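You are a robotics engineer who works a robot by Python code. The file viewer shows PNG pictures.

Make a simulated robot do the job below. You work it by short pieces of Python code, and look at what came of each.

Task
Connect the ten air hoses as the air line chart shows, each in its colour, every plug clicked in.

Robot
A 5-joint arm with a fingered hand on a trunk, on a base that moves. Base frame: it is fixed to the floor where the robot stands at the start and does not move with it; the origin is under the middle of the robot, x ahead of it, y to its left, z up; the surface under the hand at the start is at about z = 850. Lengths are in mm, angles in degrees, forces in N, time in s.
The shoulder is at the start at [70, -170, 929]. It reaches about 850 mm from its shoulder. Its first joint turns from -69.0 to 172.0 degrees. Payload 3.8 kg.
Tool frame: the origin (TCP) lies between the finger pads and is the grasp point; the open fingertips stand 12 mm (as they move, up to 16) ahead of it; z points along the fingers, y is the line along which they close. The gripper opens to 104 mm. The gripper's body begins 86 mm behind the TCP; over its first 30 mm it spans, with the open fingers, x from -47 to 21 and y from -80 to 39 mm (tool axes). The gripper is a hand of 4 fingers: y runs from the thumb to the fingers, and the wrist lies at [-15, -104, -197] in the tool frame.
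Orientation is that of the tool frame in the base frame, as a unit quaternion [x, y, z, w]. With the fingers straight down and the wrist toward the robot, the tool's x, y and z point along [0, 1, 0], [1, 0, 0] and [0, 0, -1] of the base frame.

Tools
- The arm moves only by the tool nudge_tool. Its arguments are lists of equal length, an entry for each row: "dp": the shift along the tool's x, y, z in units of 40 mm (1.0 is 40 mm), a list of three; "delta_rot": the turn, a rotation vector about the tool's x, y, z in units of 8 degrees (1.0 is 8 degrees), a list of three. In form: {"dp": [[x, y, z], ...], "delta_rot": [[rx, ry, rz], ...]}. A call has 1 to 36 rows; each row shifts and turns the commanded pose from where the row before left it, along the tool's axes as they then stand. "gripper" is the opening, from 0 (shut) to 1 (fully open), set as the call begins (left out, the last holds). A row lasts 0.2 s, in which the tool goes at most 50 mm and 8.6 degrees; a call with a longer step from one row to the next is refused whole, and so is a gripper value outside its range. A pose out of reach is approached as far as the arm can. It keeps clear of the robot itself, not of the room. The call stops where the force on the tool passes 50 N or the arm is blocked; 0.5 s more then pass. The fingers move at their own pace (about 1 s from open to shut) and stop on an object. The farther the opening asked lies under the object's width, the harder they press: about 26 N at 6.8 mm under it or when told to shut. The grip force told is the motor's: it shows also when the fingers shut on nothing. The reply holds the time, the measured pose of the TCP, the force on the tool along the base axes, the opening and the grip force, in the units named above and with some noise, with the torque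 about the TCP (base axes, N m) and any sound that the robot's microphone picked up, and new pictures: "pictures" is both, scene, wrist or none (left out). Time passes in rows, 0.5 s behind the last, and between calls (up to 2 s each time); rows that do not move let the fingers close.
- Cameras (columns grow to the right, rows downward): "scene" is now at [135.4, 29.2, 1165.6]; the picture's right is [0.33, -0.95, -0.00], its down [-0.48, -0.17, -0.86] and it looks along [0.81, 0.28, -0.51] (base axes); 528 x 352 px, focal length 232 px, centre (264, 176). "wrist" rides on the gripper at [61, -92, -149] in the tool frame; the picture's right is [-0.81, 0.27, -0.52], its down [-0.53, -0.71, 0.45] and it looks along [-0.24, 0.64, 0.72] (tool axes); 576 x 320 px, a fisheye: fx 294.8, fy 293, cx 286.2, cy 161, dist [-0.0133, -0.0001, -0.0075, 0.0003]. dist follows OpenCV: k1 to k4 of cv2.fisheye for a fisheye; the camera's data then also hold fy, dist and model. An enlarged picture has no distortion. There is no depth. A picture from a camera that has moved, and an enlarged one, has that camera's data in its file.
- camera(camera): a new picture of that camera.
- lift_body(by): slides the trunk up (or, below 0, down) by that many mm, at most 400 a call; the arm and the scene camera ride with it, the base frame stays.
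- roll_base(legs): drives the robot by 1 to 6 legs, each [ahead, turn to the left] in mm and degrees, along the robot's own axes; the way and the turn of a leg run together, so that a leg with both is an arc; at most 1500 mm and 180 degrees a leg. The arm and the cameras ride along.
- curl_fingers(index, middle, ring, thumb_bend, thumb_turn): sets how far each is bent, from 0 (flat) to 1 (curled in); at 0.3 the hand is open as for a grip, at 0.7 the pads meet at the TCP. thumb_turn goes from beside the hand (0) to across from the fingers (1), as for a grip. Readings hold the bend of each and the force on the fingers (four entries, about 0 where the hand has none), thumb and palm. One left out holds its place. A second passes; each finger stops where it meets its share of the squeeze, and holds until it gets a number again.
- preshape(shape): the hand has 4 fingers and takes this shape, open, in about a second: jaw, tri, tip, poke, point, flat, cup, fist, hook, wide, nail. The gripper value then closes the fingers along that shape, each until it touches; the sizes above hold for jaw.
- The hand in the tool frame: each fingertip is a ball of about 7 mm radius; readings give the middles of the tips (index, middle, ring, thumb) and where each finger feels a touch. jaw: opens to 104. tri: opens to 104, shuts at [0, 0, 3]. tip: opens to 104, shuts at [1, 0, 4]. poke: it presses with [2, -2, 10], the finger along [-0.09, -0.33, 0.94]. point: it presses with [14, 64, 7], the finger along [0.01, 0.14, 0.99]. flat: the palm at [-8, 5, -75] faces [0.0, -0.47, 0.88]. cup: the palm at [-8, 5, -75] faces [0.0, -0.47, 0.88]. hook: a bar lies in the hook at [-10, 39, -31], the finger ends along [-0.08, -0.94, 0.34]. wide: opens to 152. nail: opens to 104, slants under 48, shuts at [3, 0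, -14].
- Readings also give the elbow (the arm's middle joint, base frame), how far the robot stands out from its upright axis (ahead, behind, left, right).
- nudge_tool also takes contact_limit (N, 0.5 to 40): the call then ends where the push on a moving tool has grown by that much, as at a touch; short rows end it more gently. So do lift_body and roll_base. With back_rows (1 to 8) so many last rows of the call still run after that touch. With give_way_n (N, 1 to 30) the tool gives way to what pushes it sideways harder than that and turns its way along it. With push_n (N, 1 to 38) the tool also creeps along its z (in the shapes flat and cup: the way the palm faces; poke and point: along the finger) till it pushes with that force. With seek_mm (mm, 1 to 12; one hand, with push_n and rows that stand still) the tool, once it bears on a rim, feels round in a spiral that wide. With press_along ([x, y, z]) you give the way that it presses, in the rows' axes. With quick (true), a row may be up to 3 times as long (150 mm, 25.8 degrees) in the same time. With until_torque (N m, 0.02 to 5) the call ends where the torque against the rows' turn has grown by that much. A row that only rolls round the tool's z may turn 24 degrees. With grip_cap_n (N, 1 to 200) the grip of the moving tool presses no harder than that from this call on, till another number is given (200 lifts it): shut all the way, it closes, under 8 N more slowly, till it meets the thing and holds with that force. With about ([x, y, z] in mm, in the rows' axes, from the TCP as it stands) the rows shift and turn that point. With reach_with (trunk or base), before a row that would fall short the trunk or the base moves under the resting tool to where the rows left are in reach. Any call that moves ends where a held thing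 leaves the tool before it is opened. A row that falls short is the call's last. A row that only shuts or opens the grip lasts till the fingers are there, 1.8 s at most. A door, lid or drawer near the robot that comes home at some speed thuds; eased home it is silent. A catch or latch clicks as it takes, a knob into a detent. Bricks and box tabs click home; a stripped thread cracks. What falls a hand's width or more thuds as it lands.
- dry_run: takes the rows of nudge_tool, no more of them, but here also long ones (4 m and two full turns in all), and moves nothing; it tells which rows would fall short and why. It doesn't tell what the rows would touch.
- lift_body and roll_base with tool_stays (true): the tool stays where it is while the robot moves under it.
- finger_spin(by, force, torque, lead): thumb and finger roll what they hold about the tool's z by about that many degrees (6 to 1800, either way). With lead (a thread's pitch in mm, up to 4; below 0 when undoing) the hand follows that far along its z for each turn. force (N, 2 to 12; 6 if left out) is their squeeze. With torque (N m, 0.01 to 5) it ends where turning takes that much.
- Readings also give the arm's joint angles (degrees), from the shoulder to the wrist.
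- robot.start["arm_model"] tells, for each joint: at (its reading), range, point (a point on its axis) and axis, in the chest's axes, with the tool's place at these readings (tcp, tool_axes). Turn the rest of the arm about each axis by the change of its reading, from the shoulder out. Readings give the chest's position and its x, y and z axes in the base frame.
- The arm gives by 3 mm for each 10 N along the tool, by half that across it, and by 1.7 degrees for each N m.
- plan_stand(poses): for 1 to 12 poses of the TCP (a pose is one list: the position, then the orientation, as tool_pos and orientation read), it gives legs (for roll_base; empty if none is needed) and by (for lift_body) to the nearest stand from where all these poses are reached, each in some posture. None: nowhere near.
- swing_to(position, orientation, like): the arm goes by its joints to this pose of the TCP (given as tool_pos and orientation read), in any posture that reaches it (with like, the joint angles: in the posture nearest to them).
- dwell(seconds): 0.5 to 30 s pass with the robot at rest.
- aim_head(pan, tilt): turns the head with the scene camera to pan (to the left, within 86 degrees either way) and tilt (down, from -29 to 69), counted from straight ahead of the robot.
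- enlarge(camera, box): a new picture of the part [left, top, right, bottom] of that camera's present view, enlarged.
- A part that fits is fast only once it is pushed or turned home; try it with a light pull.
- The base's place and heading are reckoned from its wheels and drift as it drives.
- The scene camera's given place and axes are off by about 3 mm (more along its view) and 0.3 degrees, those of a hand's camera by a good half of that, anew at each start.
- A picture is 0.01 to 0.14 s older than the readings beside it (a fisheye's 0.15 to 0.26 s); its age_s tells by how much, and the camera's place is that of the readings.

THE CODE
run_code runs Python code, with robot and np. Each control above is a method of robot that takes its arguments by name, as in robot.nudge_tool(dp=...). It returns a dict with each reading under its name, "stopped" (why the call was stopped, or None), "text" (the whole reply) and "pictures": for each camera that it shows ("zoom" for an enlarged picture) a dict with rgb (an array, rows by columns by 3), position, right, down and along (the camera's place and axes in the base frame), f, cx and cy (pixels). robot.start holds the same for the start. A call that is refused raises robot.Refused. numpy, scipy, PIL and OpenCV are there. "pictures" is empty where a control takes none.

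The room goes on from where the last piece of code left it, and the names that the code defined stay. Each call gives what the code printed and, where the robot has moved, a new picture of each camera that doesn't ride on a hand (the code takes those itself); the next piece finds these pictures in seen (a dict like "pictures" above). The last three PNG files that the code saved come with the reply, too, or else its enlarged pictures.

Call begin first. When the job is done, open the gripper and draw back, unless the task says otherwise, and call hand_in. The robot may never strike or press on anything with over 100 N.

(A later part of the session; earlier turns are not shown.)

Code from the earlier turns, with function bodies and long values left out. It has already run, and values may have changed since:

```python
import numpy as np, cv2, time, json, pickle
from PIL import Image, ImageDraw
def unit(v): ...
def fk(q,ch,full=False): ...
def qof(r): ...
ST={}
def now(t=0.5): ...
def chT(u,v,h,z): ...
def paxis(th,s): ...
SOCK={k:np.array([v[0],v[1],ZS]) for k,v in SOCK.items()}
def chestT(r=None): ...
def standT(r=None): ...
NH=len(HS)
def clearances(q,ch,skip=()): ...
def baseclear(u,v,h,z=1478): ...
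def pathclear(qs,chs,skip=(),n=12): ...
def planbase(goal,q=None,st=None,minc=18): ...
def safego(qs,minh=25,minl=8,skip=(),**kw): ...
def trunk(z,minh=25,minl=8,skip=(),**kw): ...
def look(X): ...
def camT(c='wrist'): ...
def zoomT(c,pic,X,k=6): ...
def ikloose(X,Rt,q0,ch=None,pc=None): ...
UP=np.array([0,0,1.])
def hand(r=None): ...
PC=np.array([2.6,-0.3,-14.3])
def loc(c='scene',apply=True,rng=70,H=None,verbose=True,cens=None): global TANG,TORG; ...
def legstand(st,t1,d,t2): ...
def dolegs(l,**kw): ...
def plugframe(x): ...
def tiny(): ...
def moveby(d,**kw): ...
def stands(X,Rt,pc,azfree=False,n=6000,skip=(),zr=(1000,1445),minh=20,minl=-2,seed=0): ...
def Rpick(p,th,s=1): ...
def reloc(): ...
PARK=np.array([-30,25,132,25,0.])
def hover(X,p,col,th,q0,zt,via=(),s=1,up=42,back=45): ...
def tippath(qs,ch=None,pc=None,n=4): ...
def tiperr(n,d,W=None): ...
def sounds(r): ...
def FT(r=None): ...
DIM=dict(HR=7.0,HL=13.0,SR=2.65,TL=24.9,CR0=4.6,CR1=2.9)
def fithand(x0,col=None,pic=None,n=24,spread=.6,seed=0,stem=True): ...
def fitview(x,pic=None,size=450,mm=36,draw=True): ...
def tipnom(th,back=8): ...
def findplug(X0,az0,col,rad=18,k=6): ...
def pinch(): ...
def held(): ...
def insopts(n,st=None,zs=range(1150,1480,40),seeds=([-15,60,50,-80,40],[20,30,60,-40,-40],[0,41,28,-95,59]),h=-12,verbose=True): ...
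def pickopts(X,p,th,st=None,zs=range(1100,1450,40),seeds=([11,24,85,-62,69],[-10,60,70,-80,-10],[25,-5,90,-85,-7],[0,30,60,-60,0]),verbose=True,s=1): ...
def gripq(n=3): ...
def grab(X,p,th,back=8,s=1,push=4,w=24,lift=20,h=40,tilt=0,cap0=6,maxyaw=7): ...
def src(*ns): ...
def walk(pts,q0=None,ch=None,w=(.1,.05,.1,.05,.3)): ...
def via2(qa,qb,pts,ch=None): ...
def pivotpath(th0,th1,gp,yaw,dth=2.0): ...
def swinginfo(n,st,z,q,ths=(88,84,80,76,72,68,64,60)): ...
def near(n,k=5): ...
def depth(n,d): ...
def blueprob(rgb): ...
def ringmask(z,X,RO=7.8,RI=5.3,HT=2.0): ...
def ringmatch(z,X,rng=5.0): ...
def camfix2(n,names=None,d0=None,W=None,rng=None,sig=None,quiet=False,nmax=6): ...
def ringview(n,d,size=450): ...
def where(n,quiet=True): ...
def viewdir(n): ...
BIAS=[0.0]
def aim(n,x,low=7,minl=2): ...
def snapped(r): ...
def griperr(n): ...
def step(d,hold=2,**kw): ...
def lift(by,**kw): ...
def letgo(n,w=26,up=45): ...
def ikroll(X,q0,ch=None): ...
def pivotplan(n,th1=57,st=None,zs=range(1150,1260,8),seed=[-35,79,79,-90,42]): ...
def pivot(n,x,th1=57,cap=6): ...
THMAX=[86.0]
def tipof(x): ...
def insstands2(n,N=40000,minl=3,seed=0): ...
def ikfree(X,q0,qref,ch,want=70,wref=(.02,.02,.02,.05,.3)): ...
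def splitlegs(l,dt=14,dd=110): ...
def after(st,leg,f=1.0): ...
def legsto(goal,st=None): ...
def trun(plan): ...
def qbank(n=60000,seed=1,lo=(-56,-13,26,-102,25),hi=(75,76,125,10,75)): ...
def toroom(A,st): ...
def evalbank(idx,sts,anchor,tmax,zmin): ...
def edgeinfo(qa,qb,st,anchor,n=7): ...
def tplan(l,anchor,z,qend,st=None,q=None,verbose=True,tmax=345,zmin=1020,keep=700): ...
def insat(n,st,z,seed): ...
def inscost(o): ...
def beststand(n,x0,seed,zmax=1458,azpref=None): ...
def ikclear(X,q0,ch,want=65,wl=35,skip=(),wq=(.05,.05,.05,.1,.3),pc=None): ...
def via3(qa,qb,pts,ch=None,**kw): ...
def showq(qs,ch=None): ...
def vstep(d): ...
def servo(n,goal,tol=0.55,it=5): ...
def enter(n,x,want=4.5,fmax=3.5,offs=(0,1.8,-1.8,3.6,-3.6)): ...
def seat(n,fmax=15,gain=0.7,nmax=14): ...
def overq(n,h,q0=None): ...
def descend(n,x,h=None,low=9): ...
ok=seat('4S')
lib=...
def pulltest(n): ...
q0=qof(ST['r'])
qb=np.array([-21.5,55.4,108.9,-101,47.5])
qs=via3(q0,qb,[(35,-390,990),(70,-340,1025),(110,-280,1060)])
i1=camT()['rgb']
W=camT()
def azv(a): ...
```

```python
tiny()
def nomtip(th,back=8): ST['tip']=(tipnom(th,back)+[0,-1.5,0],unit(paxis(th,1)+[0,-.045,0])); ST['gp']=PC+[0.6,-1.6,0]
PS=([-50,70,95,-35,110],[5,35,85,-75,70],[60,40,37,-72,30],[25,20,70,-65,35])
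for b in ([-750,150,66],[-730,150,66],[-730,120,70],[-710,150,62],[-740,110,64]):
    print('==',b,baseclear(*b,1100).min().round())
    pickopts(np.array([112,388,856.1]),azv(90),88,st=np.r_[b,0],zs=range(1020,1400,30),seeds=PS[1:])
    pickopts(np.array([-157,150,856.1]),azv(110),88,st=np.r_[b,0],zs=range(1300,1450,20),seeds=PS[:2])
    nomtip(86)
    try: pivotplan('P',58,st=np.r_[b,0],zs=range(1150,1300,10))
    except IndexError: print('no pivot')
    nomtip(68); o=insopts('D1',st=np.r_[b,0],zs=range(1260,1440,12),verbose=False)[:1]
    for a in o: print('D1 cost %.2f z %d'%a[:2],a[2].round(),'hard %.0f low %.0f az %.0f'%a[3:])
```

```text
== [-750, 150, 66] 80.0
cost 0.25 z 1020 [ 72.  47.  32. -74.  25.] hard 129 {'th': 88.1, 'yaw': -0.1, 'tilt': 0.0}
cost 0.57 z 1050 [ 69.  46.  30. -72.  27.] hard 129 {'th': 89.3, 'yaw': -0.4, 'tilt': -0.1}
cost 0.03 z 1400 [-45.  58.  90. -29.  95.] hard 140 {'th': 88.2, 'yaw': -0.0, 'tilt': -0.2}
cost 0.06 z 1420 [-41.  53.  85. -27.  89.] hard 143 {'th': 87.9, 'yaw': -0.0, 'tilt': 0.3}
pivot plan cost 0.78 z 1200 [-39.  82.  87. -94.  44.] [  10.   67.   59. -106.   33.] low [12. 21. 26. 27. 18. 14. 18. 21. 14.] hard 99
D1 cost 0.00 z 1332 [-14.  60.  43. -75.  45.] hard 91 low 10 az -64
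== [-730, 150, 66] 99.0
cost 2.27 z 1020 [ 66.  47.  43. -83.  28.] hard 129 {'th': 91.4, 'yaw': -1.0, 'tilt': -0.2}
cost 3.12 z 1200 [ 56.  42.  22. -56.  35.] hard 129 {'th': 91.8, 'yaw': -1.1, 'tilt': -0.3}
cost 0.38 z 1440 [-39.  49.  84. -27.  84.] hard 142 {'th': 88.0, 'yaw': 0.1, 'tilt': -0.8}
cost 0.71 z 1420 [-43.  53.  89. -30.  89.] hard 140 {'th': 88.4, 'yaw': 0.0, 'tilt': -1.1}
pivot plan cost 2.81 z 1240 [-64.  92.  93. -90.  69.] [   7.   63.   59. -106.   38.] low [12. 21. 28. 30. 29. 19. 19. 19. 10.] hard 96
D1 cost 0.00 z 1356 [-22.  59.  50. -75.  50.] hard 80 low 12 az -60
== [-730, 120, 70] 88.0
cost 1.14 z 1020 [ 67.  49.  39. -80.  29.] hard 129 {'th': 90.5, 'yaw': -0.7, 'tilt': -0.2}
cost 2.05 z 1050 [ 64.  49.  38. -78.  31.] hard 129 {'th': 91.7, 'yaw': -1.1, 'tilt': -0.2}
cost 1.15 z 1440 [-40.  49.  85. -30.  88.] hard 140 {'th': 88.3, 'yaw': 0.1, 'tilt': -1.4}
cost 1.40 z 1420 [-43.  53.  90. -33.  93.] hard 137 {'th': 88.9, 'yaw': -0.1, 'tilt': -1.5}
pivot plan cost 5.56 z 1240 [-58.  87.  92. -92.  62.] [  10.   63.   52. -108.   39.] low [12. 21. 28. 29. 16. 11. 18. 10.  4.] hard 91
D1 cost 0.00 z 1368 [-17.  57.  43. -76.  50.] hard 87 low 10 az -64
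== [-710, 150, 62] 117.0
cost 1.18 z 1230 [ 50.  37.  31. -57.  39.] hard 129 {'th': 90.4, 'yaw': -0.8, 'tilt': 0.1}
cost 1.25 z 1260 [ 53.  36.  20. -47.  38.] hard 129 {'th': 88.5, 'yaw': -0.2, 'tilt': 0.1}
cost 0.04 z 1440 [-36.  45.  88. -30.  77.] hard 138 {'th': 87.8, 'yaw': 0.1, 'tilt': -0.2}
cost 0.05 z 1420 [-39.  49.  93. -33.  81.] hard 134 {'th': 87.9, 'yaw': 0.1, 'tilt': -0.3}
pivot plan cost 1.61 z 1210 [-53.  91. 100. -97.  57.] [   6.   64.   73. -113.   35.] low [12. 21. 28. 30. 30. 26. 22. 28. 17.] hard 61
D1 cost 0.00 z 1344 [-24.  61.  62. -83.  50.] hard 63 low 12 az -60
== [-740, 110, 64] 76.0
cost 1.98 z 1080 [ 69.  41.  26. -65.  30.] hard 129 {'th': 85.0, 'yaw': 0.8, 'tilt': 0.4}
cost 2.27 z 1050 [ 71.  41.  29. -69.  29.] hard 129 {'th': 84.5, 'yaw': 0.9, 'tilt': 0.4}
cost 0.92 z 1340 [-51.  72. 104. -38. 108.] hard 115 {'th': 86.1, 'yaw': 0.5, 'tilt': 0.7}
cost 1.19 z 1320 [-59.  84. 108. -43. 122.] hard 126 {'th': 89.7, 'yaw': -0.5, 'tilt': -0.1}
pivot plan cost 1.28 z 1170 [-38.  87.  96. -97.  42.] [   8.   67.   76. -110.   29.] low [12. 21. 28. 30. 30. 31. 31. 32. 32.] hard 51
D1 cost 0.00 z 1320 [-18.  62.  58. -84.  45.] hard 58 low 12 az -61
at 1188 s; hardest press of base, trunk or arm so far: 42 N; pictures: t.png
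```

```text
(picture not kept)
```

```python
tiny()
q0=qof(ST['r']); qm=np.array([-15,45,128,-40,45.]); showq([qm,PARK]); print(pathclear([q0,qm,PARK],chestT()))
VST=[-755,155,65]
print(planbase(VST,PARK))
```

```text
[-15.  45. 128. -40.  45.] [ 194.  125. 1197.] x [-0.55  0.84 -0.01] z [ 0.5   0.32 -0.8 ] hard 62 low 262
[-30.  25. 132.  25.   0.] [  30.  183. 1299.] x [-0.69  0.63 -0.37] z [ 0.68  0.73 -0.04] hard 43 low 232
(np.float64(37.8), np.float64(173.0), np.float64(232.3))
([[0.0, -45.1], [-387.1, 0.0], [0.0, 75.5]], 67, 45)
at 1188 s; hardest press of base, trunk or arm so far: 42 N; pictures: t.png
```

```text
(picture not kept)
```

```python
tiny()
safego([qm,np.array([-25,30,132,10,20.])],mm=30); print(pinch())
l=legsto(VST); dolegs([l[0],l[1]*0.5,0]); H=look([10,-100,900]); loc(H=H)
z=zoomT('scene',H,[0,-170,900],2.6)
l=legsto(VST); l[2]*=1.02; dolegs(l); reloc(); print(standT())
Image.fromarray(cv2.resize(z['rgb'],(1056,704))).save('a.png')
```

```text
[  61.26  196.55 1285.14]
legs [[0.0, -45.0], [-193.0, 0.0]] stand [-568.5  127.7  -12.6 1482.1] 
loc n=13/13 score=0.87 rot=1.42 shift=[1.85 9.03] res=0.9 MAIN IN OUT P A1 A2 B1 C1 D1 B2 C2 D2 1O
legs [[0.0, 2.0], [-191.0, 0.0], [0.0, 76.0]] stand [-758.3  152.7   68.5 1481.6] 
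[-758.08  152.51   67.18 1481.6 ]
at 1205 s; hardest press of base, trunk or arm so far: 42 N; pictures: scene, t.png, a.png
```

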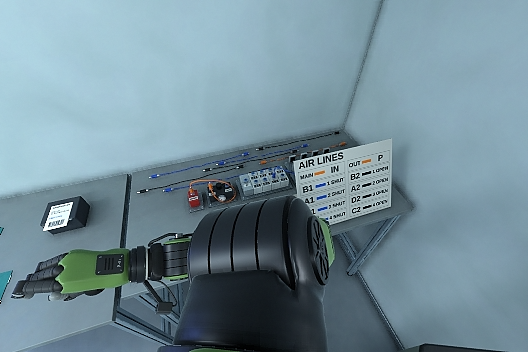

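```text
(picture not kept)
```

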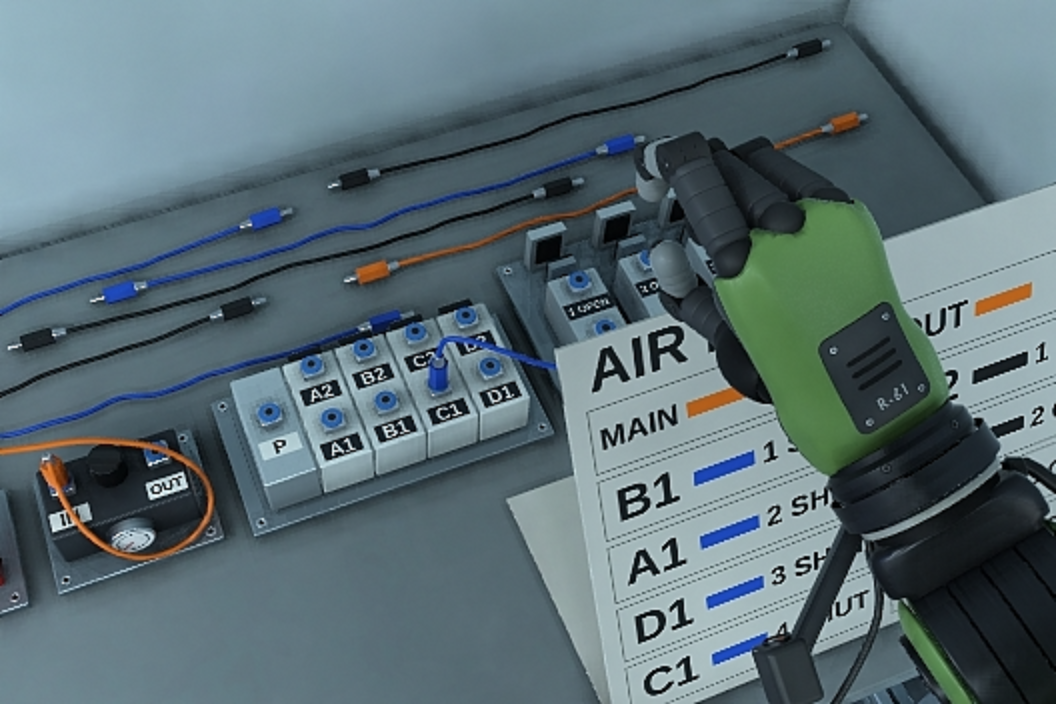

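```python
tiny()
dolegs([0,0,-3]); reloc(); print(standT())
X,p,sc=findplug([112,388,856],90,'b')
o=pickopts(X,p,88,zs=range(1000,1300,20),seeds=PS[2:])
q0=qof(ST['r']); zt=o[0][1]; qk=o[0][2]
ch=chT(*standT()[:3],zt+200); qv=ikloose(X+42*UP-45*p,fk(qk,chT(*standT()[:3],zt))[1],qk,chT(*standT()[:3],zt+42))
print(tippath([q0,qv],chestT()),pathclear([q0,qv],chestT()))
Image.fromarray(ST['pv']).save('a.png')
```

```text
legs [[0.0, -3.0]] stand [-757.7  150.6   64.1 1480.2] 
[-757.34  153.45   64.14 1480.8 ]
head sees [117.6 390.4] az 90 score 168
cost 2.53 z 1060 [ 75.  45.  19. -62.  25.] hard 124 {'th': 85.3, 'yaw': 0.5, 'tilt': 0.7}
cost 2.65 z 1040 [ 76.  45.  21. -64.  24.] hard 124 {'th': 84.9, 'yaw': 0.6, 'tilt': 0.7}
[[-200, 551, 1220], [25, 527, 1241], [143, 426, 1274], [118, 345, 1277]] (np.float64(102.5), np.float64(327.8), np.float64(292.2))
at 1209 s; hardest press of base, trunk or arm so far: 42 N; pictures: scene, t.png, a.png
```

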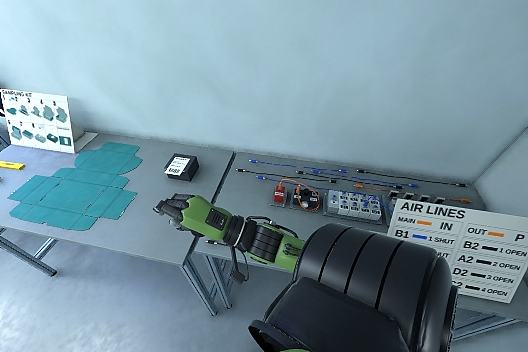

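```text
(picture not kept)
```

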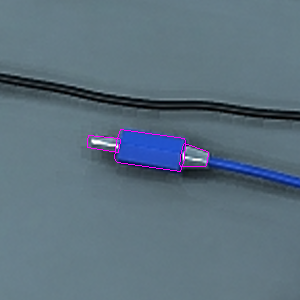

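```python
tiny()
st=standT()
for dd,t in ((20,0),(35,0),(35,-2),(50,-2),(20,2)):
    b=legstand(st,0,dd,t); print('==',dd,t,np.round(b),baseclear(*b,1050).min().round())
    pickopts(X-8*p,p,88,st=np.r_[b,0],zs=range(1000,1300,30),seeds=PS[2:3])
    nomtip(86)
    try: pivotplan('P',58,st=np.r_[b,0],zs=range(1150,1300,10))
    except IndexError: print('no pivot')
```

```text
== 20 0 [-749.  172.   64.] 91.0
cost 0.34 z 1000 [ 74.  47.  33. -77.  23.] hard 124 {'th': 88.5, 'yaw': -0.1, 'tilt': -0.1}
cost 0.77 z 1030 [ 70.  47.  33. -75.  24.] hard 124 {'th': 89.9, 'yaw': -0.5, 'tilt': -0.2}
pivot plan cost 0.83 z 1200 [-40.  83.  87. -93.  45.] [  10.   67.   60. -105.   33.] low [12. 21. 26. 26. 17. 14. 18. 21. 13.] hard 105
== 35 0 [-742.  185.   64.] 103.0
cost 2.12 z 1000 [ 70.  48.  39. -81.  23.] hard 124 {'th': 91.2, 'yaw': -0.9, 'tilt': -0.4}
cost 3.41 z 1030 [ 67.  48.  38. -79.  25.] hard 123 {'th': 92.7, 'yaw': -1.4, 'tilt': -0.5}
pivot plan cost 2.22 z 1230 [-56.  88.  89. -88.  61.] [   8.   65.   56. -103.   36.] low [12. 21. 28. 30. 20. 14. 18. 17. 10.] hard 118
== 35 -2 [-742.  185.   62.] 103.0
cost 1.10 z 1000 [ 71.  46.  39. -80.  23.] hard 124 {'th': 89.9, 'yaw': -0.6, 'tilt': -0.2}
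cost 1.73 z 1030 [ 68.  45.  38. -78.  25.] hard 124 {'th': 91.3, 'yaw': -1.0, 'tilt': -0.3}
pivot plan cost 0.93 z 1200 [-43.  85.  90. -93.  47.] [   9.   66.   63. -106.   32.] low [12. 21. 27. 29. 20. 15. 19. 22. 14.] hard 103
== 50 -2 [-736.  199.   62.] 115.0
cost 4.02 z 1000 [ 68.  47.  43. -84.  23.] hard 123 {'th': 92.4, 'yaw': -1.3, 'tilt': -0.4}
cost 4.84 z 1240 [ 62.  41.   4. -38.  31.] hard 124 {'th': 89.2, 'yaw': -0.8, 'tilt': 1.2}
pivot plan cost 2.18 z 1230 [-59.  91.  91. -89.  63.] [   7.   64.   60. -103.   36.] low [12. 21. 28. 30. 24. 16. 18. 19. 10.] hard 116
== 20 2 [-749.  172.   66.] 91.0
cost 0.74 z 1000 [ 73.  50.  34. -78.  23.] hard 124 {'th': 89.7, 'yaw': -0.5, 'tilt': -0.3}
cost 1.77 z 1030 [ 70.  49.  33. -75.  24.] hard 123 {'th': 91.2, 'yaw': -0.9, 'tilt': -0.4}
pivot plan cost 2.20 z 1230 [-53.  86.  87. -88.  58.] [   9.   65.   53. -102.   36.] low [12. 21. 28. 29. 17. 13. 18. 17.  9.] hard 120
at 1209 s; hardest press of base, trunk or arm so far: 42 N; pictures: t.png
```

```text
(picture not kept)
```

```python
tiny()
dolegs([0,20,0]); reloc()
o=pickopts(X-8*p,p,88,zs=range(1000,1100,15),seeds=PS[2:3])
X,p=hover(X,p,'b',88,o[0][2],o[0][1])
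x0=grab(X,p,88,back=9); now(1); print(gripq())
x=fithand(x0); ST['tip']=tipof(x)
Image.fromarray(np.hstack([cv2.resize(ST['pv'],(450,450)),fitview(x)])).save('a.png')
```

```text
legs [[20.0, 0.0]] stand [-745.8  178.7   64.1 1480.1] 
cost 0.31 z 1000 [ 74.  47.  33. -76.  23.] hard 124 {'th': 88.2, 'yaw': -0.1, 'tilt': -0.0}
cost 0.37 z 1015 [ 72.  47.  33. -75.  23.] hard 124 {'th': 89.0, 'yaw': -0.3, 'tilt': -0.1}
pick q [ 75.  47.  32. -75.  23.] {'th': 87.2, 'yaw': 0.2, 'tilt': 0.1}
plug [112.71 389.65 856.1 ] az 88.5 score 189 off [-0.05 -2.35  0.37]
grab [88.4, -0.6, -0.2] down [-0.1  0.3  2.3] (0.4, 0.0) on table (0.3, 13.7, 26.0) lifted (0.7, 13.1, 25.8)
(0.4, 12.8, 26.2)
inhand th=-90.7 yaw=-3.4 roll=-22 tip=[ 36.9  -4.2 -14.7] (+-0.0) score=0.38 axis-mid=[-0.  -0.2  0.7] grip at -9.4
at 1237 s; hardest press of base, trunk or arm so far: 42 N; pictures: scene, t.png, a.png
```

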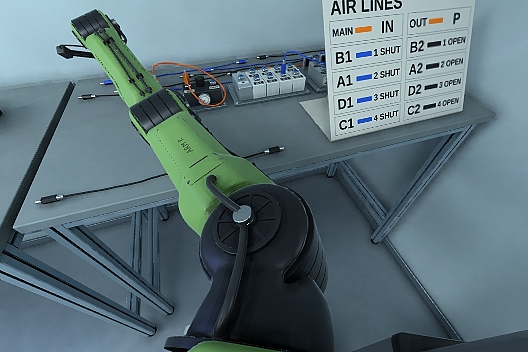

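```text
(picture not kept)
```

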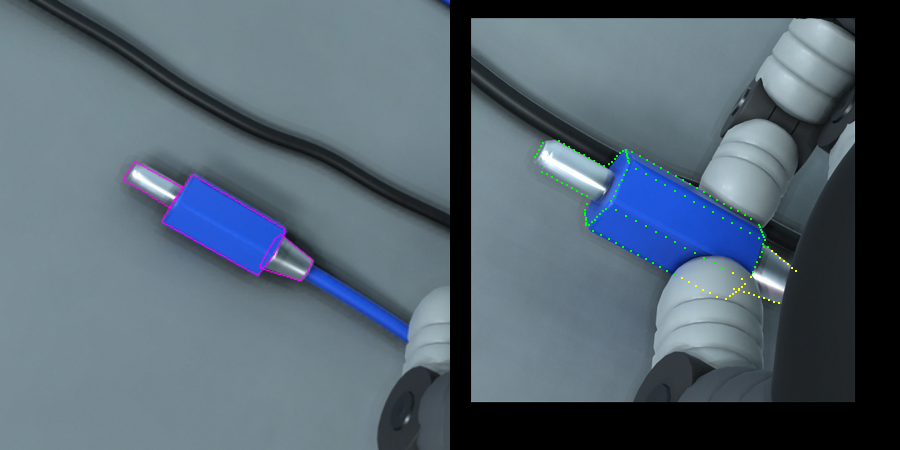

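```python
tiny()
lib='''
def carryplan(pts,zs,qend,q0=None,zend=None):
    """pinch waypoints with a trunk height each; the last posture is qend at zend"""
    st=standT(); q0=qof(ST['r']) if q0 is None else np.array(q0,float); n=len(pts); out=[]; qp=q0; zp=None
    for i,(X_,z) in enumerate(zip(pts,zs)):
        out.append((ikroll(np.array(X_,float),q0+(np.array(qend)-q0)*(i+1)/(n+1),chT(*st[:3],z)),z))
    out.append((np.array(qend,float),zend)); return out
def carryshow(pl,z0=None):
    st=standT(); q=qof(ST['r']); z0=st[3] if z0 is None else z0
    for q2,z in pl:
        ch=chT(*st[:3],max(z,z0)); c=pathclear([q,q2],ch,n=6); P,R=fk(q2,chT(*st[:3],z)); print(q2.round(),round(z),(P+R@PC).round(),'x',R[:,0].round(1),np.round(c)); q=q2; z0=z
def carry(pl,mm=20,deg=4):
    for q,z in pl:
        if z>standT()[3]+4: trunk(z)
        safego(q,mm=mm,deg=deg)
        if z<standT()[3]-4: trunk(z)
        held()
        if np.linalg.norm(FT())>4: raise Exception(f'force {FT()}')
'''
open('lib62.py','w').write(lib); exec(lib)
trunk(1250,minl=0); held(); trunk(1478); held(); print(pinch(),FT())
q0=qof(ST['r']); qh=ikroll(np.array([-150,440,1390.]),[10,65,125,-98,70])
up_=via2(q0,qh,[(100,400,1400),(-20,430,1400)]); showq(up_)
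safego(up_,mm=20,deg=4); held(); now(2); H=look([-160,400,1000])
x=fithand(x); ST['tip']=tipof(x); qP,zP=pivotplan('P',58)
pl=carryplan([(-170,440,1280),(-188,340,1200),(-185,240,1130),(-160,160,1075),(-100,100,1040),(-40,65,1030)],[1478,1478,1470,1430,1380,1335],qP,zend=zP+95); carryshow(pl)
Image.fromarray(cv2.resize(H['rgb'],(792,528))).save('a.png')
```

```text
[ 112.77  381.97 1335.17] [-0.35  0.82 -0.2 ]
[ 57.  49.  66. -82.  40.] [ 100.  400. 1400.] x [0.07 0.99 0.14] z [ 0.32  0.11 -0.94] hard 152 low 443
[ 33.  53. 105. -91.  55.] [ -20.  430. 1400.] x [-0.09  0.98  0.16] z [ 0.51  0.18 -0.84] hard 278 low 402
[ 17.  56. 134. -95.  70.] [-150.  440. 1390.] x [-0.3   0.92  0.25] z [ 0.53  0.38 -0.76] hard 260 low 389
inhand th=-91.4 yaw=-4.6 roll=-22 tip=[ 36.6  -5.1 -14.6] (+-0.1) score=0.46 axis-mid=[-0.  -0.4  0.8] grip at -8.7
pivot plan cost 1.11 z 1206 [-46.  85.  88. -92.  52.] [   7.   67.   61. -104.   35.] low [10. 19. 28. 28. 18. 13. 16. 20. 12.] hard 107
[  7.  49. 131. -93.  68.] 1478 [-170.  440. 1280.] x [-0.3  0.9  0.2] [248. 405. 345.]
[ -11.   56.  134. -101.   65.] 1478 [-187.  340. 1199.] x [-0.3  0.9 -0.2] [225. 319. 344.]
[-30.  66. 131. -99.  62.] 1470 [-185.  240. 1130.] x [-0.3  0.7 -0.6] [225. 259. 373.]
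[ -40.   71.  124. -101.   60.] 1430 [-160.  160. 1075.] x [-0.3  0.5 -0.8] [234. 221. 337.]
[ -44.   76.  112. -101.   57.] 1380 [-100.  100. 1040.] x [-0.1  0.4 -0.9] [190. 177. 273.]
[-45.  81. 100. -99.  55.] 1335 [ -40.   65. 1030.] x [-0.   0.2 -1. ] [166. 138. 220.]
[-46.  85.  88. -92.  52.] 1301 [  24.   40. 1034.] x [ 0.   0.1 -1. ] [169. 112. 161.]
at 1253 s; hardest press of base, trunk or arm so far: 42 N; pictures: scene, t.png, a.png
```

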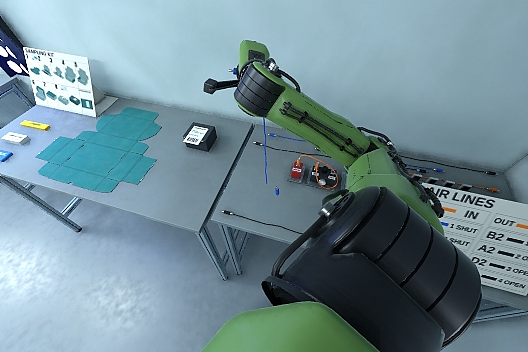

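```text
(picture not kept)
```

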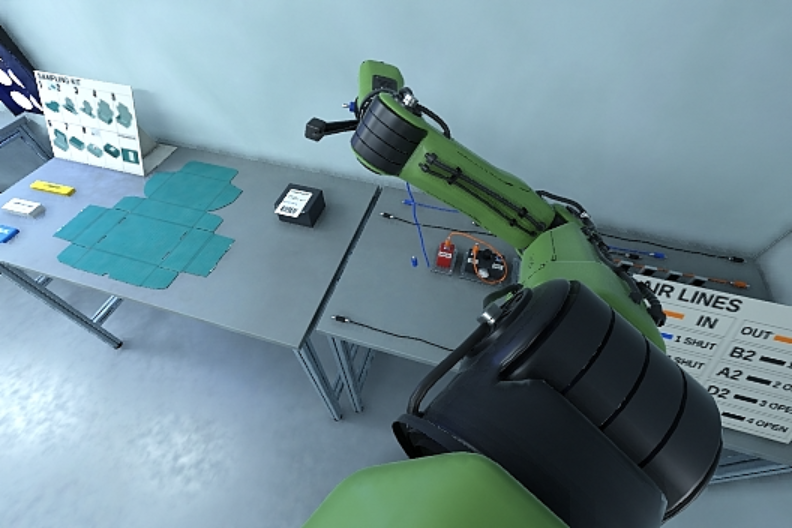

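```python
tiny()
now(2); carry(pl); now(); i0=camT()['rgb']; H=look([-130,250,860]); z=zoomT('scene',H,[-100,250,880],2.5)
x=aim('P',x); x=enter('P',x)
x=fithand(x,n=8,stem=False); print(gripq(1),FT())
Image.fromarray(np.hstack([cv2.resize(i0,(630,350)),cv2.resize(z['rgb'],(525,350)),ringview('P',ST['d'],350)])).save('a.png')
```

```text
inhand th=-90.2 yaw=0.6 roll=-22 tip=[ 37.5  -2.4 -13.8] (+-0.0) score=0.44 axis-mid=[ 0.  -0.3  1. ] grip at -8.7
fix [ 0.7 -0.7 -0. ] P:0.45/0.1 A1:0.65/0.1 A2:0.62/0.2 B1:0.62/0.1 B2:0.61/0.2 C2:0.61/0.2
inhand th=-90.2 yaw=-1.3 roll=-21 tip=[ 37.1  -3.  -13.3] (+-0.0) score=0.42 axis-mid=[-0.  -0.6  1.4] grip at -8.8
fix [ 2.  -0.7 -0.9] P:0.57/0.1 A1:0.71/0.1 A2:0.65/0.1 OUT:0.75/0.2 B1:0.81/0.2
over P [-0.  -0.7 10.4] lean [1.9 0.5]
enter 0 [ 0.2 -0.2  2.8] 1.6:0.5 2.2:3.6 at along 0.3 side -0.6
inhand th=-84.5 yaw=-3.3 roll=-26 tip=[ 36.   -5.3 -11. ] (+-0.1) score=0.42 axis-mid=[-0.2 -0.8  1.5] grip at -7.3
enter 1.8 [ 1.8 -1.2  2.7] -0.0:2.0 1.0:6.0 at along 2.0 side -1.0
inhand th=-84.4 yaw=-3.8 roll=-25 tip=[ 35.6  -5.5 -11.1] (+-0.0) score=0.42 axis-mid=[-0.1 -0.6  1.1] grip at -7.7
enter -1.8 [-1.4  1.1  3.6] -0.1:2.0 0.6:7.5 at along -2.0 side -0.4
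inhand th=-86.4 yaw=-0.0 roll=-25 tip=[ 36.8  -3.3 -12.1] (+-2.4) score=0.36 axis-mid=[-0.1 -0.2  1.1] grip at -8.4
enter 3.6 [ 3.  -1.8  2.7] 0.3:2.8 0.7:6.1 at along 2.7 side -0.3
inhand th=-86.1 yaw=0.6 roll=-23 tip=[ 36.9  -3.1 -12. ] (+-0.1) score=0.37 axis-mid=[-0.1 -0.5  0.9] grip at -8.3
enter -3.6 [-3.1  1.7  2.3] 0.7:2.9 1.1:5.9 at along -4.3 side 0.1
Traceback (most recent call last):
  File "code179", line 3, in <module>
    x=aim('P',x); x=enter('P',x)
                    ~~~~~^^^^^^^
Exception: not entered
at 1307 s; hardest press of base, trunk or arm so far: 42 N; pictures: scene, t.png
```

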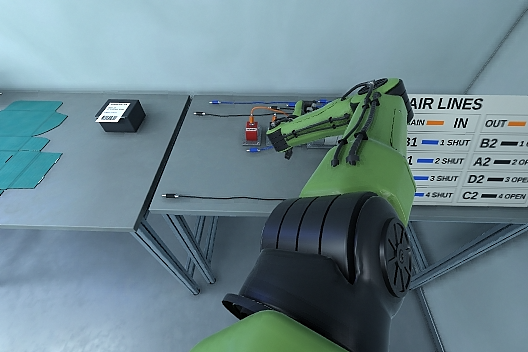

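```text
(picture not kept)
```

```python
tiny()
lib='''
def enter(n,x,want=4.5,offs=(0,1.6,-1.6,0,3.2,-3.2)):
    for k,off in enumerate(offs):
        where(n); a=viewdir(n)
        if k: vstep([0,0,3.0+0.6*max(0,FT()[2])]); x=fithand(x,n=6,spread=0.3); ST['tip']=tipof(x)
        g=a*(off+BIAS[0]); e=servo(n,g+2.5*UP); log=[str(e.round(1))]
        for i in range(8):
            vstep([0,0,-np.clip(want+e[2]+0.3,1.5,3.5 if i==0 else 2.0)]); e=where(n); F=FT(); log.append(f'{-e[2]:.1f}:{F[2]:.1f}')
            if -e[2]>want-0.6 or F[2]>np.clip(2.5-1.5*e[2],3,7): break
        print('enter',off,' '.join(log),'at along %.1f side %.1f'%(e@a,e@np.cross(a,UP)))
        if -e[2]>3.0: return x
    vstep([0,0,8]); raise Exception('not entered')
'''
open('lib63.py','w').write(lib); exec(lib)
now(); x=fithand(x,n=16); ST['tip']=tipof(x); i0=camT()['rgb']; H=look([-130,250,860]); z=zoomT('scene',H,[-100,250,880],2.5)
x=enter('P',x)
x=fithand(x,n=8,stem=False); print(gripq(1),FT())
Image.fromarray(np.hstack([cv2.resize(i0,(630,350)),cv2.resize(z['rgb'],(525,350)),ringview('P',ST['d'],350)])).save('a.png')
```

```text
inhand th=-86.1 yaw=-0.8 roll=-24 tip=[ 36.4  -3.8 -12.1] (+-0.0) score=0.39 axis-mid=[-0.  -0.7  0.5] grip at -8.3
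enter 0 [-0.3 -0.4  2.4] 1.7:0.0 2.4:1.4 4.0:3.2 at along 0.3 side 0.1
inhand th=-86.4 yaw=-1.7 roll=-23 tip=[ 35.8  -4.  -12. ] (+-0.1) score=0.37 axis-mid=[-0.1 -0.8  0.9] grip at -7.9
(0.3, 11.4, 25.7) [0.21 0.12 3.84]
at 1314 s; hardest press of base, trunk or arm so far: 42 N; pictures: scene, t.png, a.png
```

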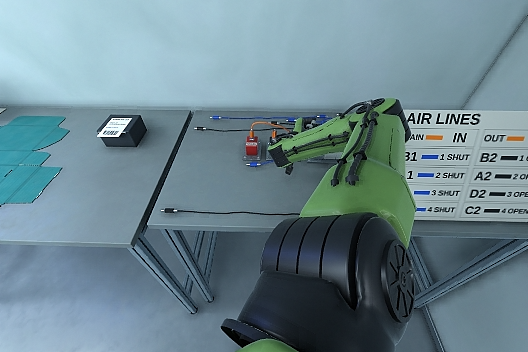

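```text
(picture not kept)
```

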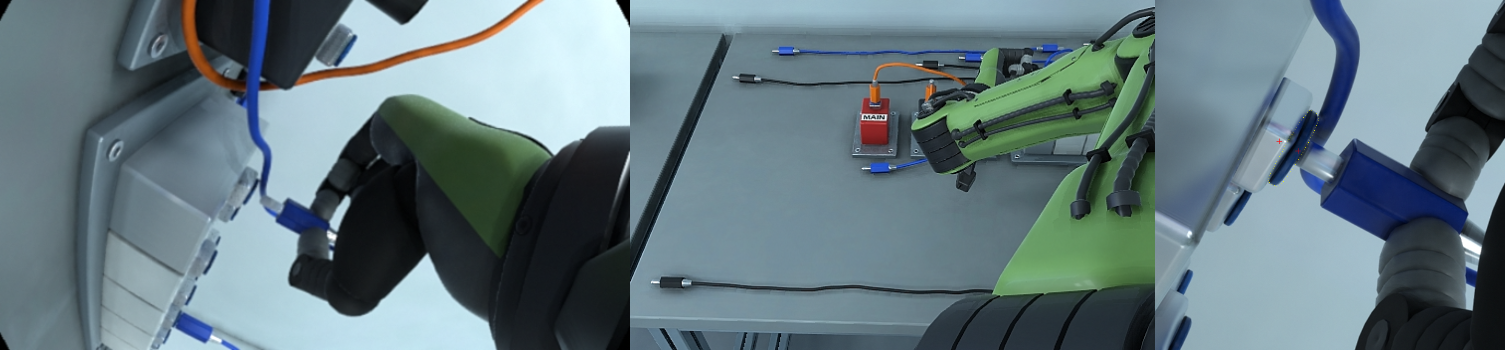

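```python
tiny()
x=pivot('P',x,59); lift(50); now(2); x=fithand(x,n=12); ST['tip']=tipof(x); print(gripq(2))
W=camT(); H=look([-130,250,860]); z=zoomT('scene',H,[-80,200,900],2.5)
Image.fromarray(np.hstack([cv2.resize(W['rgb'],(810,450)),cv2.resize(z['rgb'],(675,450))])).save('a.png')
```

```text
pivot F [[0.4, -0.9, 1.6], [-0.8, -1.1, 2.2], [-1.4, -1.9, 1.4]] out 1.1 []
inhand th=-63.4 yaw=-2.4 roll=-29 tip=[33.5 -3.7 -1. ] (+-0.0) score=0.43 axis-mid=[ 0.8 -0.  -1.7] grip at -8.0
(-0.4, 13.5, 26.4)
inhand th=-63.3 yaw=-2.3 roll=-29 tip=[33.5 -3.7 -1. ] (+-0.0) score=0.46 axis-mid=[ 0.8  0.  -1.7] grip at -8.0
(0.3, 13.1, 25.8)
at 1335 s; hardest press of base, trunk or arm so far: 42 N; pictures: scene, t.png, a.png
```

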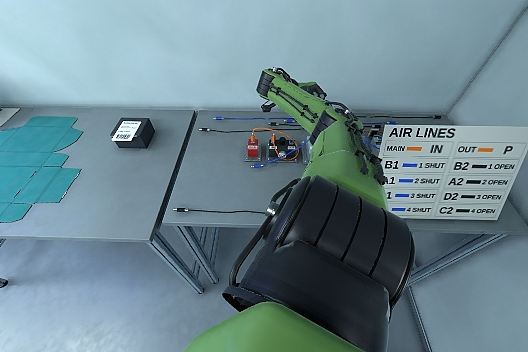

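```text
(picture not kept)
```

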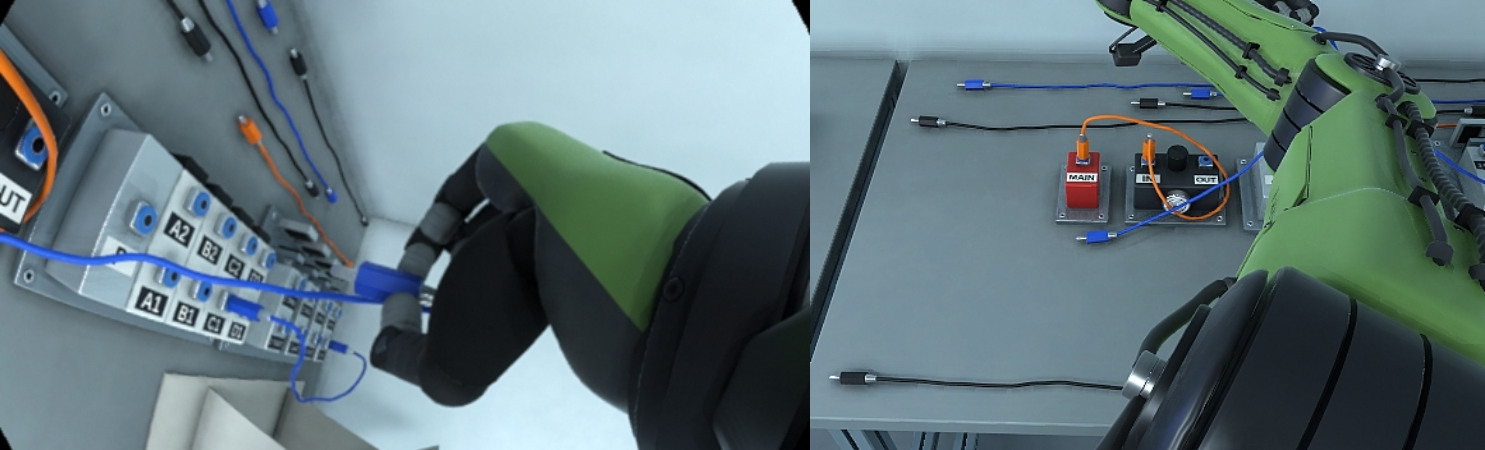

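```python
tiny()
lib='''
def hang(first=None):
    trunk(1478,minl=0); held(); q0=qof(ST['r']); qh=ikroll(np.array([-150,440,1390.]),[10,65,125,-98,70]); X0=pinch()
    pts=first or [X0*[1,1,0]*0.85+qh[:3]*0+np.array([-150,440,0])*0.15+[0,0,max(1330,X0[2])],X0*[1,1,0]*0.5+np.array([-150,440,0])*0.5+[0,0,1410]]
    safego(via2(q0,qh,pts),mm=22,deg=4); held(); now(3)
def layplan(n,qend,zend,u=-188):
    s=SOCK[n]; last=[(-150,70,1060),((s[0]-150)/2+10,(s[1]+70)/2,1045)]
    return carryplan([(-175,440,1280),(u,340,1200),(u,240,1130),(u+5,150,1085)]+last,[1478,1478,1470,1450,max(1430,zend),max(1420,zend)],qend,zend=zend)
'''
open('lib64.py','w').write(lib); exec(lib)
o=insopts('D1',zs=range(1290,1440,10)); qD,zD=o[0][2],o[0][1]
hang(); pl=layplan('D1',qD,zD+95); carryshow(pl)
a,b=clearances(qD,chT(*standT()[:3],zD),['D1']); print(b[:NH].round())
```

```text
cost 0.00 z 1360 [-17.  59.  42. -66.  48.] hard 86 low 11 az -59
cost 0.10 z 1350 [-11.  59.  37. -68.  45.] hard 94 low 9 az -64
cost 0.32 z 1340 [ -7.  60.  34. -70.  43.] hard 98 low 7 az -68
w 2.5 ff 26.2 [23.0, 0.0, 0.0, 0.0, 24.7, 0.0] tips [3.7, 7.3, -13.5] [2.8, -12.0, -14.6] touch [[3.2, 4.5, -13.8], None, None, [5.0, -9.1, -14.7]] F [0.2, 0.1, -0.8] 
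Traceback (most recent call last):
  File "code182", line 13, in <module>
    hang(); pl=layplan('D1',qD,zD+95); carryshow(pl)
    ~~~~^^
Exception: not holding
at 1337 s; hardest press of base, trunk or arm so far: 42 N; pictures: scene, t.png
```

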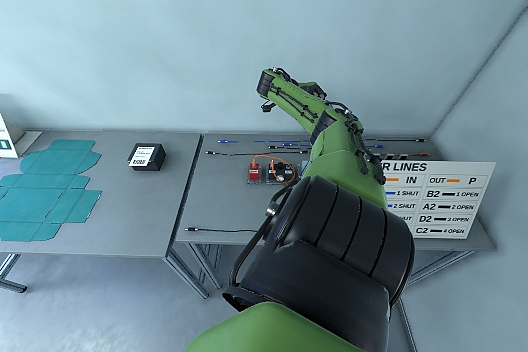

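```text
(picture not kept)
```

```python
tiny()
lib='''
def held():
    for i in range(2):
        r=ST['r']; t=r.get('touch')
        if r['finger forces'][0]>2 and r['finger forces'][4]>2 and t and t[0] and t[3] and t[0][1]-t[3][1]>8.5: return
        now()
    hand(); raise Exception('not holding')
'''
open('lib65.py','w').write(lib); exec(lib)
hang(); x=fithand(x,n=12); ST['tip']=tipof(x); o=insopts('D1',zs=range(1290,1440,10)); qD,zD=o[0][2],o[0][1]
pl=layplan('D1',qD,zD+100); carryshow(pl)
carry(pl); now(); W=camT(); print(gripq(1))
Image.fromarray(cv2.resize(W['rgb'],(1152,640))).save('a.png')
```

```text
inhand th=-64.0 yaw=-3.8 roll=-28 tip=[33.4 -4.9 -1.7] (+-0.0) score=0.45 axis-mid=[ 0.2 -0.4 -0.4] grip at -7.7
cost 0.01 z 1350 [-16.  60.  43. -69.  49.] hard 88 low 9 az -61
cost 0.19 z 1340 [-11.  60.  38. -71.  46.] hard 95 low 7 az -66
cost 0.43 z 1330 [ -7.  60.  35. -73.  44.] hard 98 low 6 az -69
[  6.  49. 132. -92.  67.] 1478 [-175.  440. 1280.] x [-0.3  0.9  0.2] [245. 407. 346.]
[ -11.   57.  134. -100.   64.] 1478 [-187.  341. 1199.] x [-0.3  0.9 -0.2] [225. 318. 346.]
[-32.  67. 132. -97.  61.] 1470 [-188.  241. 1129.] x [-0.4  0.7 -0.6] [225. 260. 375.]
[ -44.   71.  127. -101.   58.] 1450 [-182.  150. 1084.] x [-0.4  0.5 -0.8] [237. 229. 333.]
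[-48.  70. 114. -98.  55.] 1450 [-149.   70. 1059.] x [-0.3  0.3 -0.9] [162. 174. 266.]
[-37.  64.  83. -90.  52.] 1450 [ -64.  -28. 1044.] x [-0.1  0.3 -0.9] [ 86. 112. 216.]
[-16.  60.  43. -69.  49.] 1450 [   2. -129. 1031.] x [ 0.1  0.4 -0.9] [ 86.  84. 172.]
(-0.0, 13.3, 26.0)
at 1366 s; hardest press of base, trunk or arm so far: 42 N; pictures: scene, t.png, a.png
```

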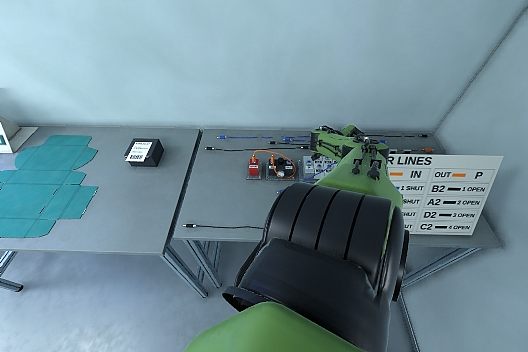

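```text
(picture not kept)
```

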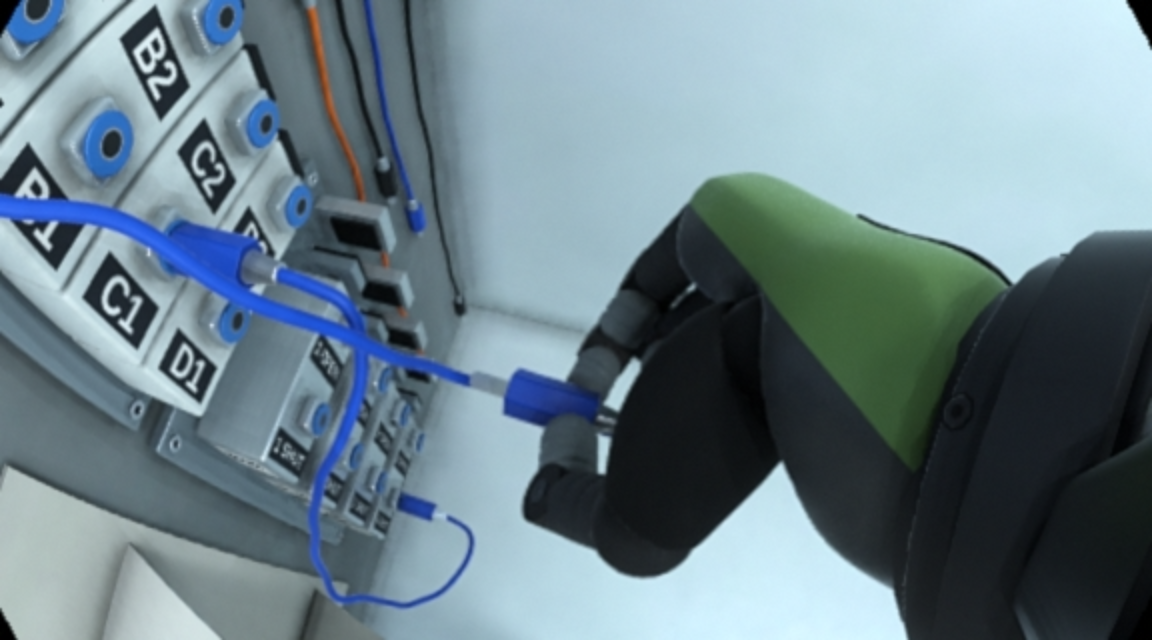

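```python
tiny()
x=fithand(x,n=12); ST['tip']=tipof(x); ST['d']=camfix2('D1'); print(tiperr('D1',ST['d'],ST['W'])[0])
safego(moveby([35,0,0]),mm=10); now(1); i1=camT()['rgb']
trunk(standT()[3]-45); now(1); i2=camT()['rgb']; print(where('D1',False),FT())
Image.fromarray(np.hstack([cv2.resize(i1,(756,420)),cv2.resize(i2,(756,420))])).save('a.png')
```

```text
inhand th=-65.1 yaw=-0.8 roll=-28 tip=[34.4 -3.4 -2.7] (+-0.0) score=0.45 axis-mid=[ 0.5 -0.1 -1.1] grip at -7.9
fix [ 2.3 -2.6 -1.2] D1:0.48/0.2 D2:0.60/0.3 C2:0.60/0.2 B1:0.57/0.2 1S:0.61/0.6
[ 3.67 -0.75 83.52]
Traceback (most recent call last):
  File "code184", line 3, in <module>
    safego(moveby([35,0,0]),mm=10); now(1); i1=camT()['rgb']
           ~~~~~~^^^^^^^^^^
AssertionError: 7.061003710753399
at 1366 s; hardest press of base, trunk or arm so far: 42 N; pictures: t.png
```

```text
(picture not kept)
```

```python
tiny()
def shiftq(d):
    q0=qof(ST['r']); ch=chestT(); P,R=fk(q0,ch); return ikloose(P+R@PC+np.array(d,float),R,q0,ch)
qD0=qof(ST['r'])
safego(shiftq([30,0,0]),mm=10); now(1); i1=camT()['rgb']
trunk(standT()[3]-45); now(1); i2=camT()['rgb']; print(where('D1',False),FT())
Image.fromarray(np.hstack([cv2.resize(i1,(756,420)),cv2.resize(i2,(756,420))])).save('a.png')
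```

```text
fix [ 2.5 -1.5 -0.1] D2:0.64/0.1 C2:0.65/0.0 B1:0.61/0.1 B2:0.63/0.0 A1:0.59/0.1
[33.16  2.95 40.17] [0.06 0.23 0.2 ]
at 1371 s; hardest press of base, trunk or arm so far: 42 N; pictures: scene, t.png, a.png
```

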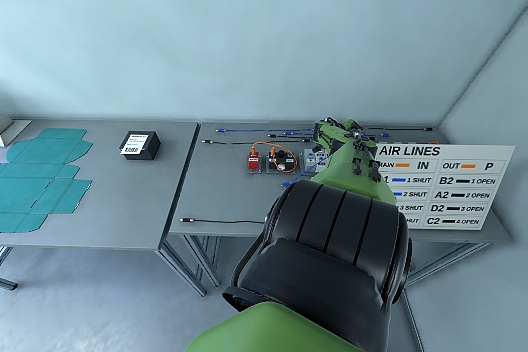

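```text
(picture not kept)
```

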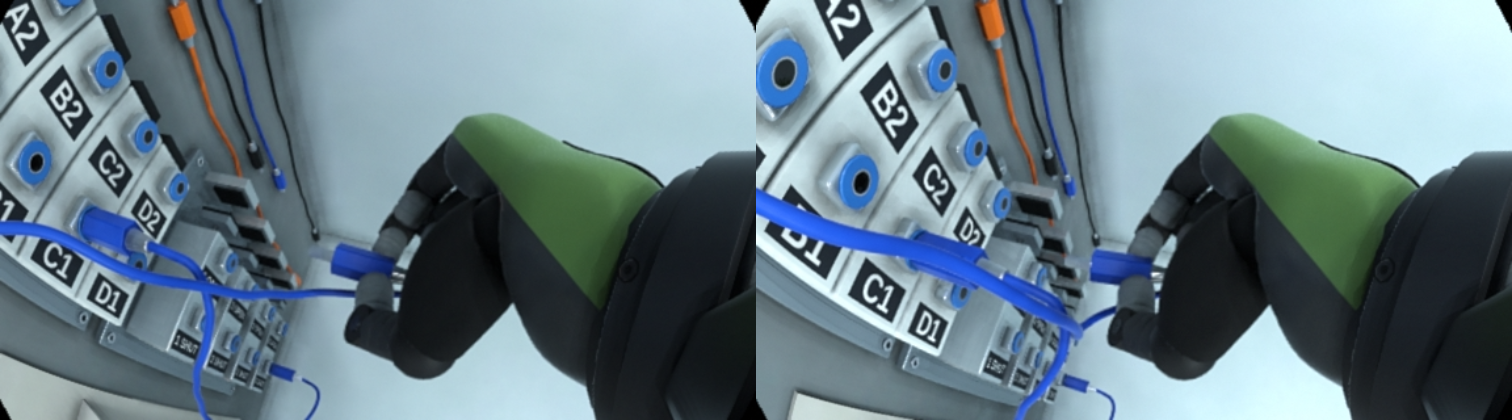

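```python
tiny()
trunk(standT()[3]-26,minl=3); now(); e=where('D1'); q=overq('D1',e[2],qD0); showq([q]); print(pathclear([qof(ST['r']),q],chestT(),['D1']))
safego(q,mm=5,deg=2,minl=3,skip=['D1']); now(); x=fithand(x,n=12); ST['tip']=tipof(x); print(where('D1',False),FT())
Image.fromarray(np.hstack([cv2.resize(camT()['rgb'],(810,450)),ringview('D1',ST['d'])])).save('a.png')
```

```text
[-13.  59.  40. -69.  44.] [  -1. -127.  958.] x [ 0.11  0.41 -0.91] z [-0.2  -0.88 -0.42] hard 96 low 28
(np.float64(89.4), np.float64(15.5), np.float64(101.1))
inhand th=-64.2 yaw=-7.0 roll=-27 tip=[32.9 -6.4 -2. ] (+-0.1) score=0.40 axis-mid=[ 0.5  0.3 -0.9] grip at -7.4
fix [ 2.1 -1.6 -0.2] D1:0.60/0.0 D2:0.65/0.0 B1:0.66/0.2 C2:0.67/0.1
[-2.96  0.59 14.94] [0.3  0.02 0.11]
at 1376 s; hardest press of base, trunk or arm so far: 42 N; pictures: scene, t.png, a.png
```

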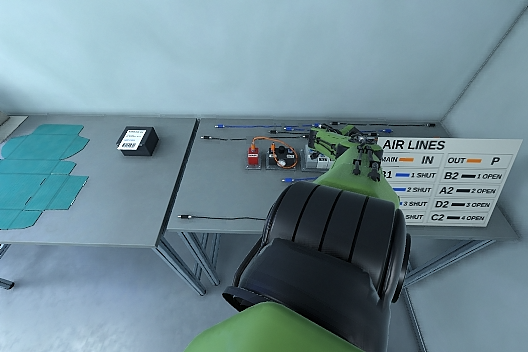

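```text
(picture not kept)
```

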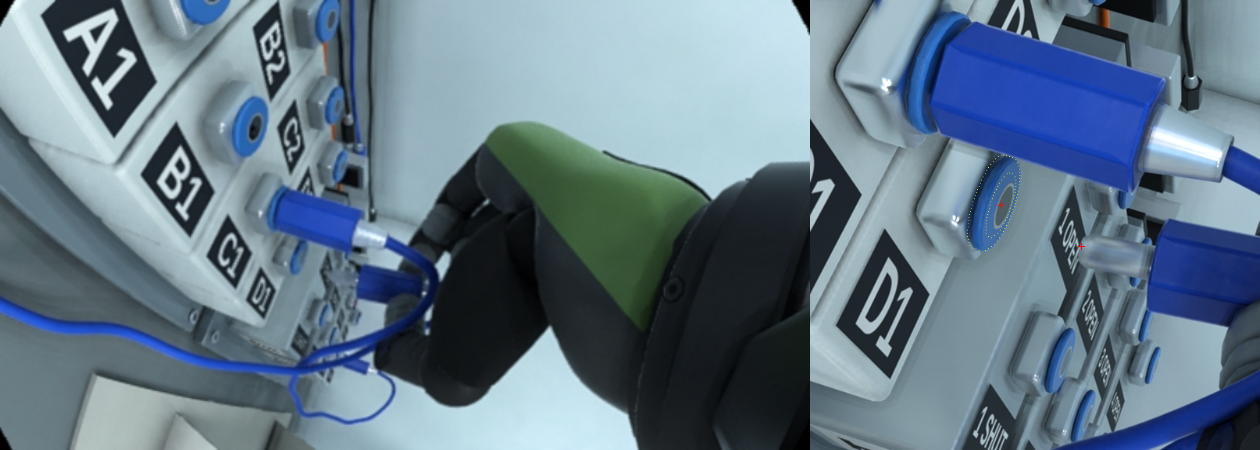

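```python
tiny()
lib='''
def plugin(n,x):
    x=enter(n,x); x=fithand(x,n=6,spread=0.3,stem=False); ok=seat(n); ST['i1']=ringview(n,ST['d'],330); print('snap',ok,FT().round(1))
    if not ok: raise Exception('no click')
    if not pulltest(n): raise Exception('pull test failed')
    return x
def endpics(): Image.fromarray(np.hstack([ST['i1'],ST['fin'],cv2.resize(camT()['rgb'],(594,330))])).save('a.png')
'''
open('lib66.py','w').write(lib); exec(lib)
x=descend('D1',x,low=7)
x=plugin('D1',x); letgo('D1',up=30); endpics(); print(pinch(),qof(ST['r']),standT())
```

```text
Traceback (most recent call last):
  File "code187", line 11, in <module>
    x=descend('D1',x,low=7)
AssertionError: 2.182682578899743
at 1376 s; hardest press of base, trunk or arm so far: 42 N; pictures: t.png
```

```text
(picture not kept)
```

```python
tiny()
lib='''
def tipof(x):
    c,p,_,_=plugframe(x); y=np.array(x,float); y[3]=max(y[3],-THMAX[0]); y[4]=np.clip(y[4],-4,-1.5); return c+DIM['TL']*p,plugframe(y)[1]
def descend(n,x,h=None,low=9):
    e=where(n)
    try: q=overq(n,e[2] if h is None else h)
    except AssertionError: q=overq(n,e[2]+12)
    safego(q,mm=8,deg=2,minl=3,skip=[n]); now(); e=where(n)
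    trunk(standT()[3]-e[2]+low,minl=2,skip=[n]); now(); x=fithand(x,n=10,spread=.3); ST['tip']=tipof(x); e=where(n,False)
    a,b=clearances(qof(ST['r']),chestT(),[n]); print('over',n,e.round(1),'lean',np.degrees(-tiperr(n,ST['d'])[1][:2]).round(1),qof(ST['r']).round(),'z %.0f hard %.0f low %.0f'%(standT()[3],a.min(),b[2:].min())); return x
'''
open('lib67.py','w').write(lib); exec(lib)
ST['tip']=tipof(x)
x=descend('D1',x,low=7)
x=plugin('D1',x); letgo('D1',up=30); endpics(); print(pinch(),qof(ST['r']),standT())
```

```text
inhand th=-66.4 yaw=-7.9 roll=-26 tip=[33.5 -7.1 -3.2] (+-0.0) score=0.38 axis-mid=[ 0.4  0.2 -0.9] grip at -7.6
fix [ 1.6 -1.5 -1.7] D1:0.65/0.0 D2:0.60/0.2 B1:0.66/0.2 C2:0.66/0.0 B2:0.66/0.0
over D1 [-0.9  1.7  6.9] lean [ 0.  -2.2] [-18.  60.  45. -69.  49.] z 1370 hard 90 low 23
enter 0 [-0.4  0.2  3.5] -0.1:2.4 0.6:6.6 at along -0.3 side -0.3
inhand th=-64.3 yaw=-7.1 roll=28 tip=[32.9 -6.6 -2.2] (+-0.0) score=0.43 axis-mid=[ 0.4 -0.  -0.8] grip at -7.9
enter 1.6 [ 0.5 -1.2  2.6] 0.1:3.1 at along 1.2 side -0.2
inhand th=-64.2 yaw=-7.2 roll=28 tip=[32.9 -6.6 -2.2] (+-0.0) score=0.42 axis-mid=[ 0.5 -0.1 -1.1] grip at -8.5
enter -1.6 [-0.4  2.5  2.7] 0.8:0.7 2.5:2.7 4.0:3.8 at along -2.2 side -0.6
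inhand th=-61.8 yaw=-6.1 roll=-28 tip=[31.6 -5.5 -0.5] (+-0.0) score=0.42 axis-mid=[ 0.4 -0.2 -0.7] grip at -8.2
4.0:3.8(1.9,1.2) 5.8:4.5(0.5,1.2) 6.6:7.5(0.3,0.2) 8.0:10.0(0.8,0.4) 10.8:9.4(0.6,0.5) ['heard: snap'] 11.9:9.5(0.3,-0.2) 13.0:13.4(0.2,-0.1)
snap True [ 1.6 -0.4 13.4]
pull [13.5, 0.5, -3.7] depth 10.8 []
let go [-0.2  0.  -0. ]  []
[  -2.86 -126.05  961.29] [-20.8  60.2  47.3 -68.8  50.9] [-748.72  171.96   64.18 1382.6 ]
at 1412 s; hardest press of base, trunk or arm so far: 42 N; pictures: scene, t.png, a.png
```

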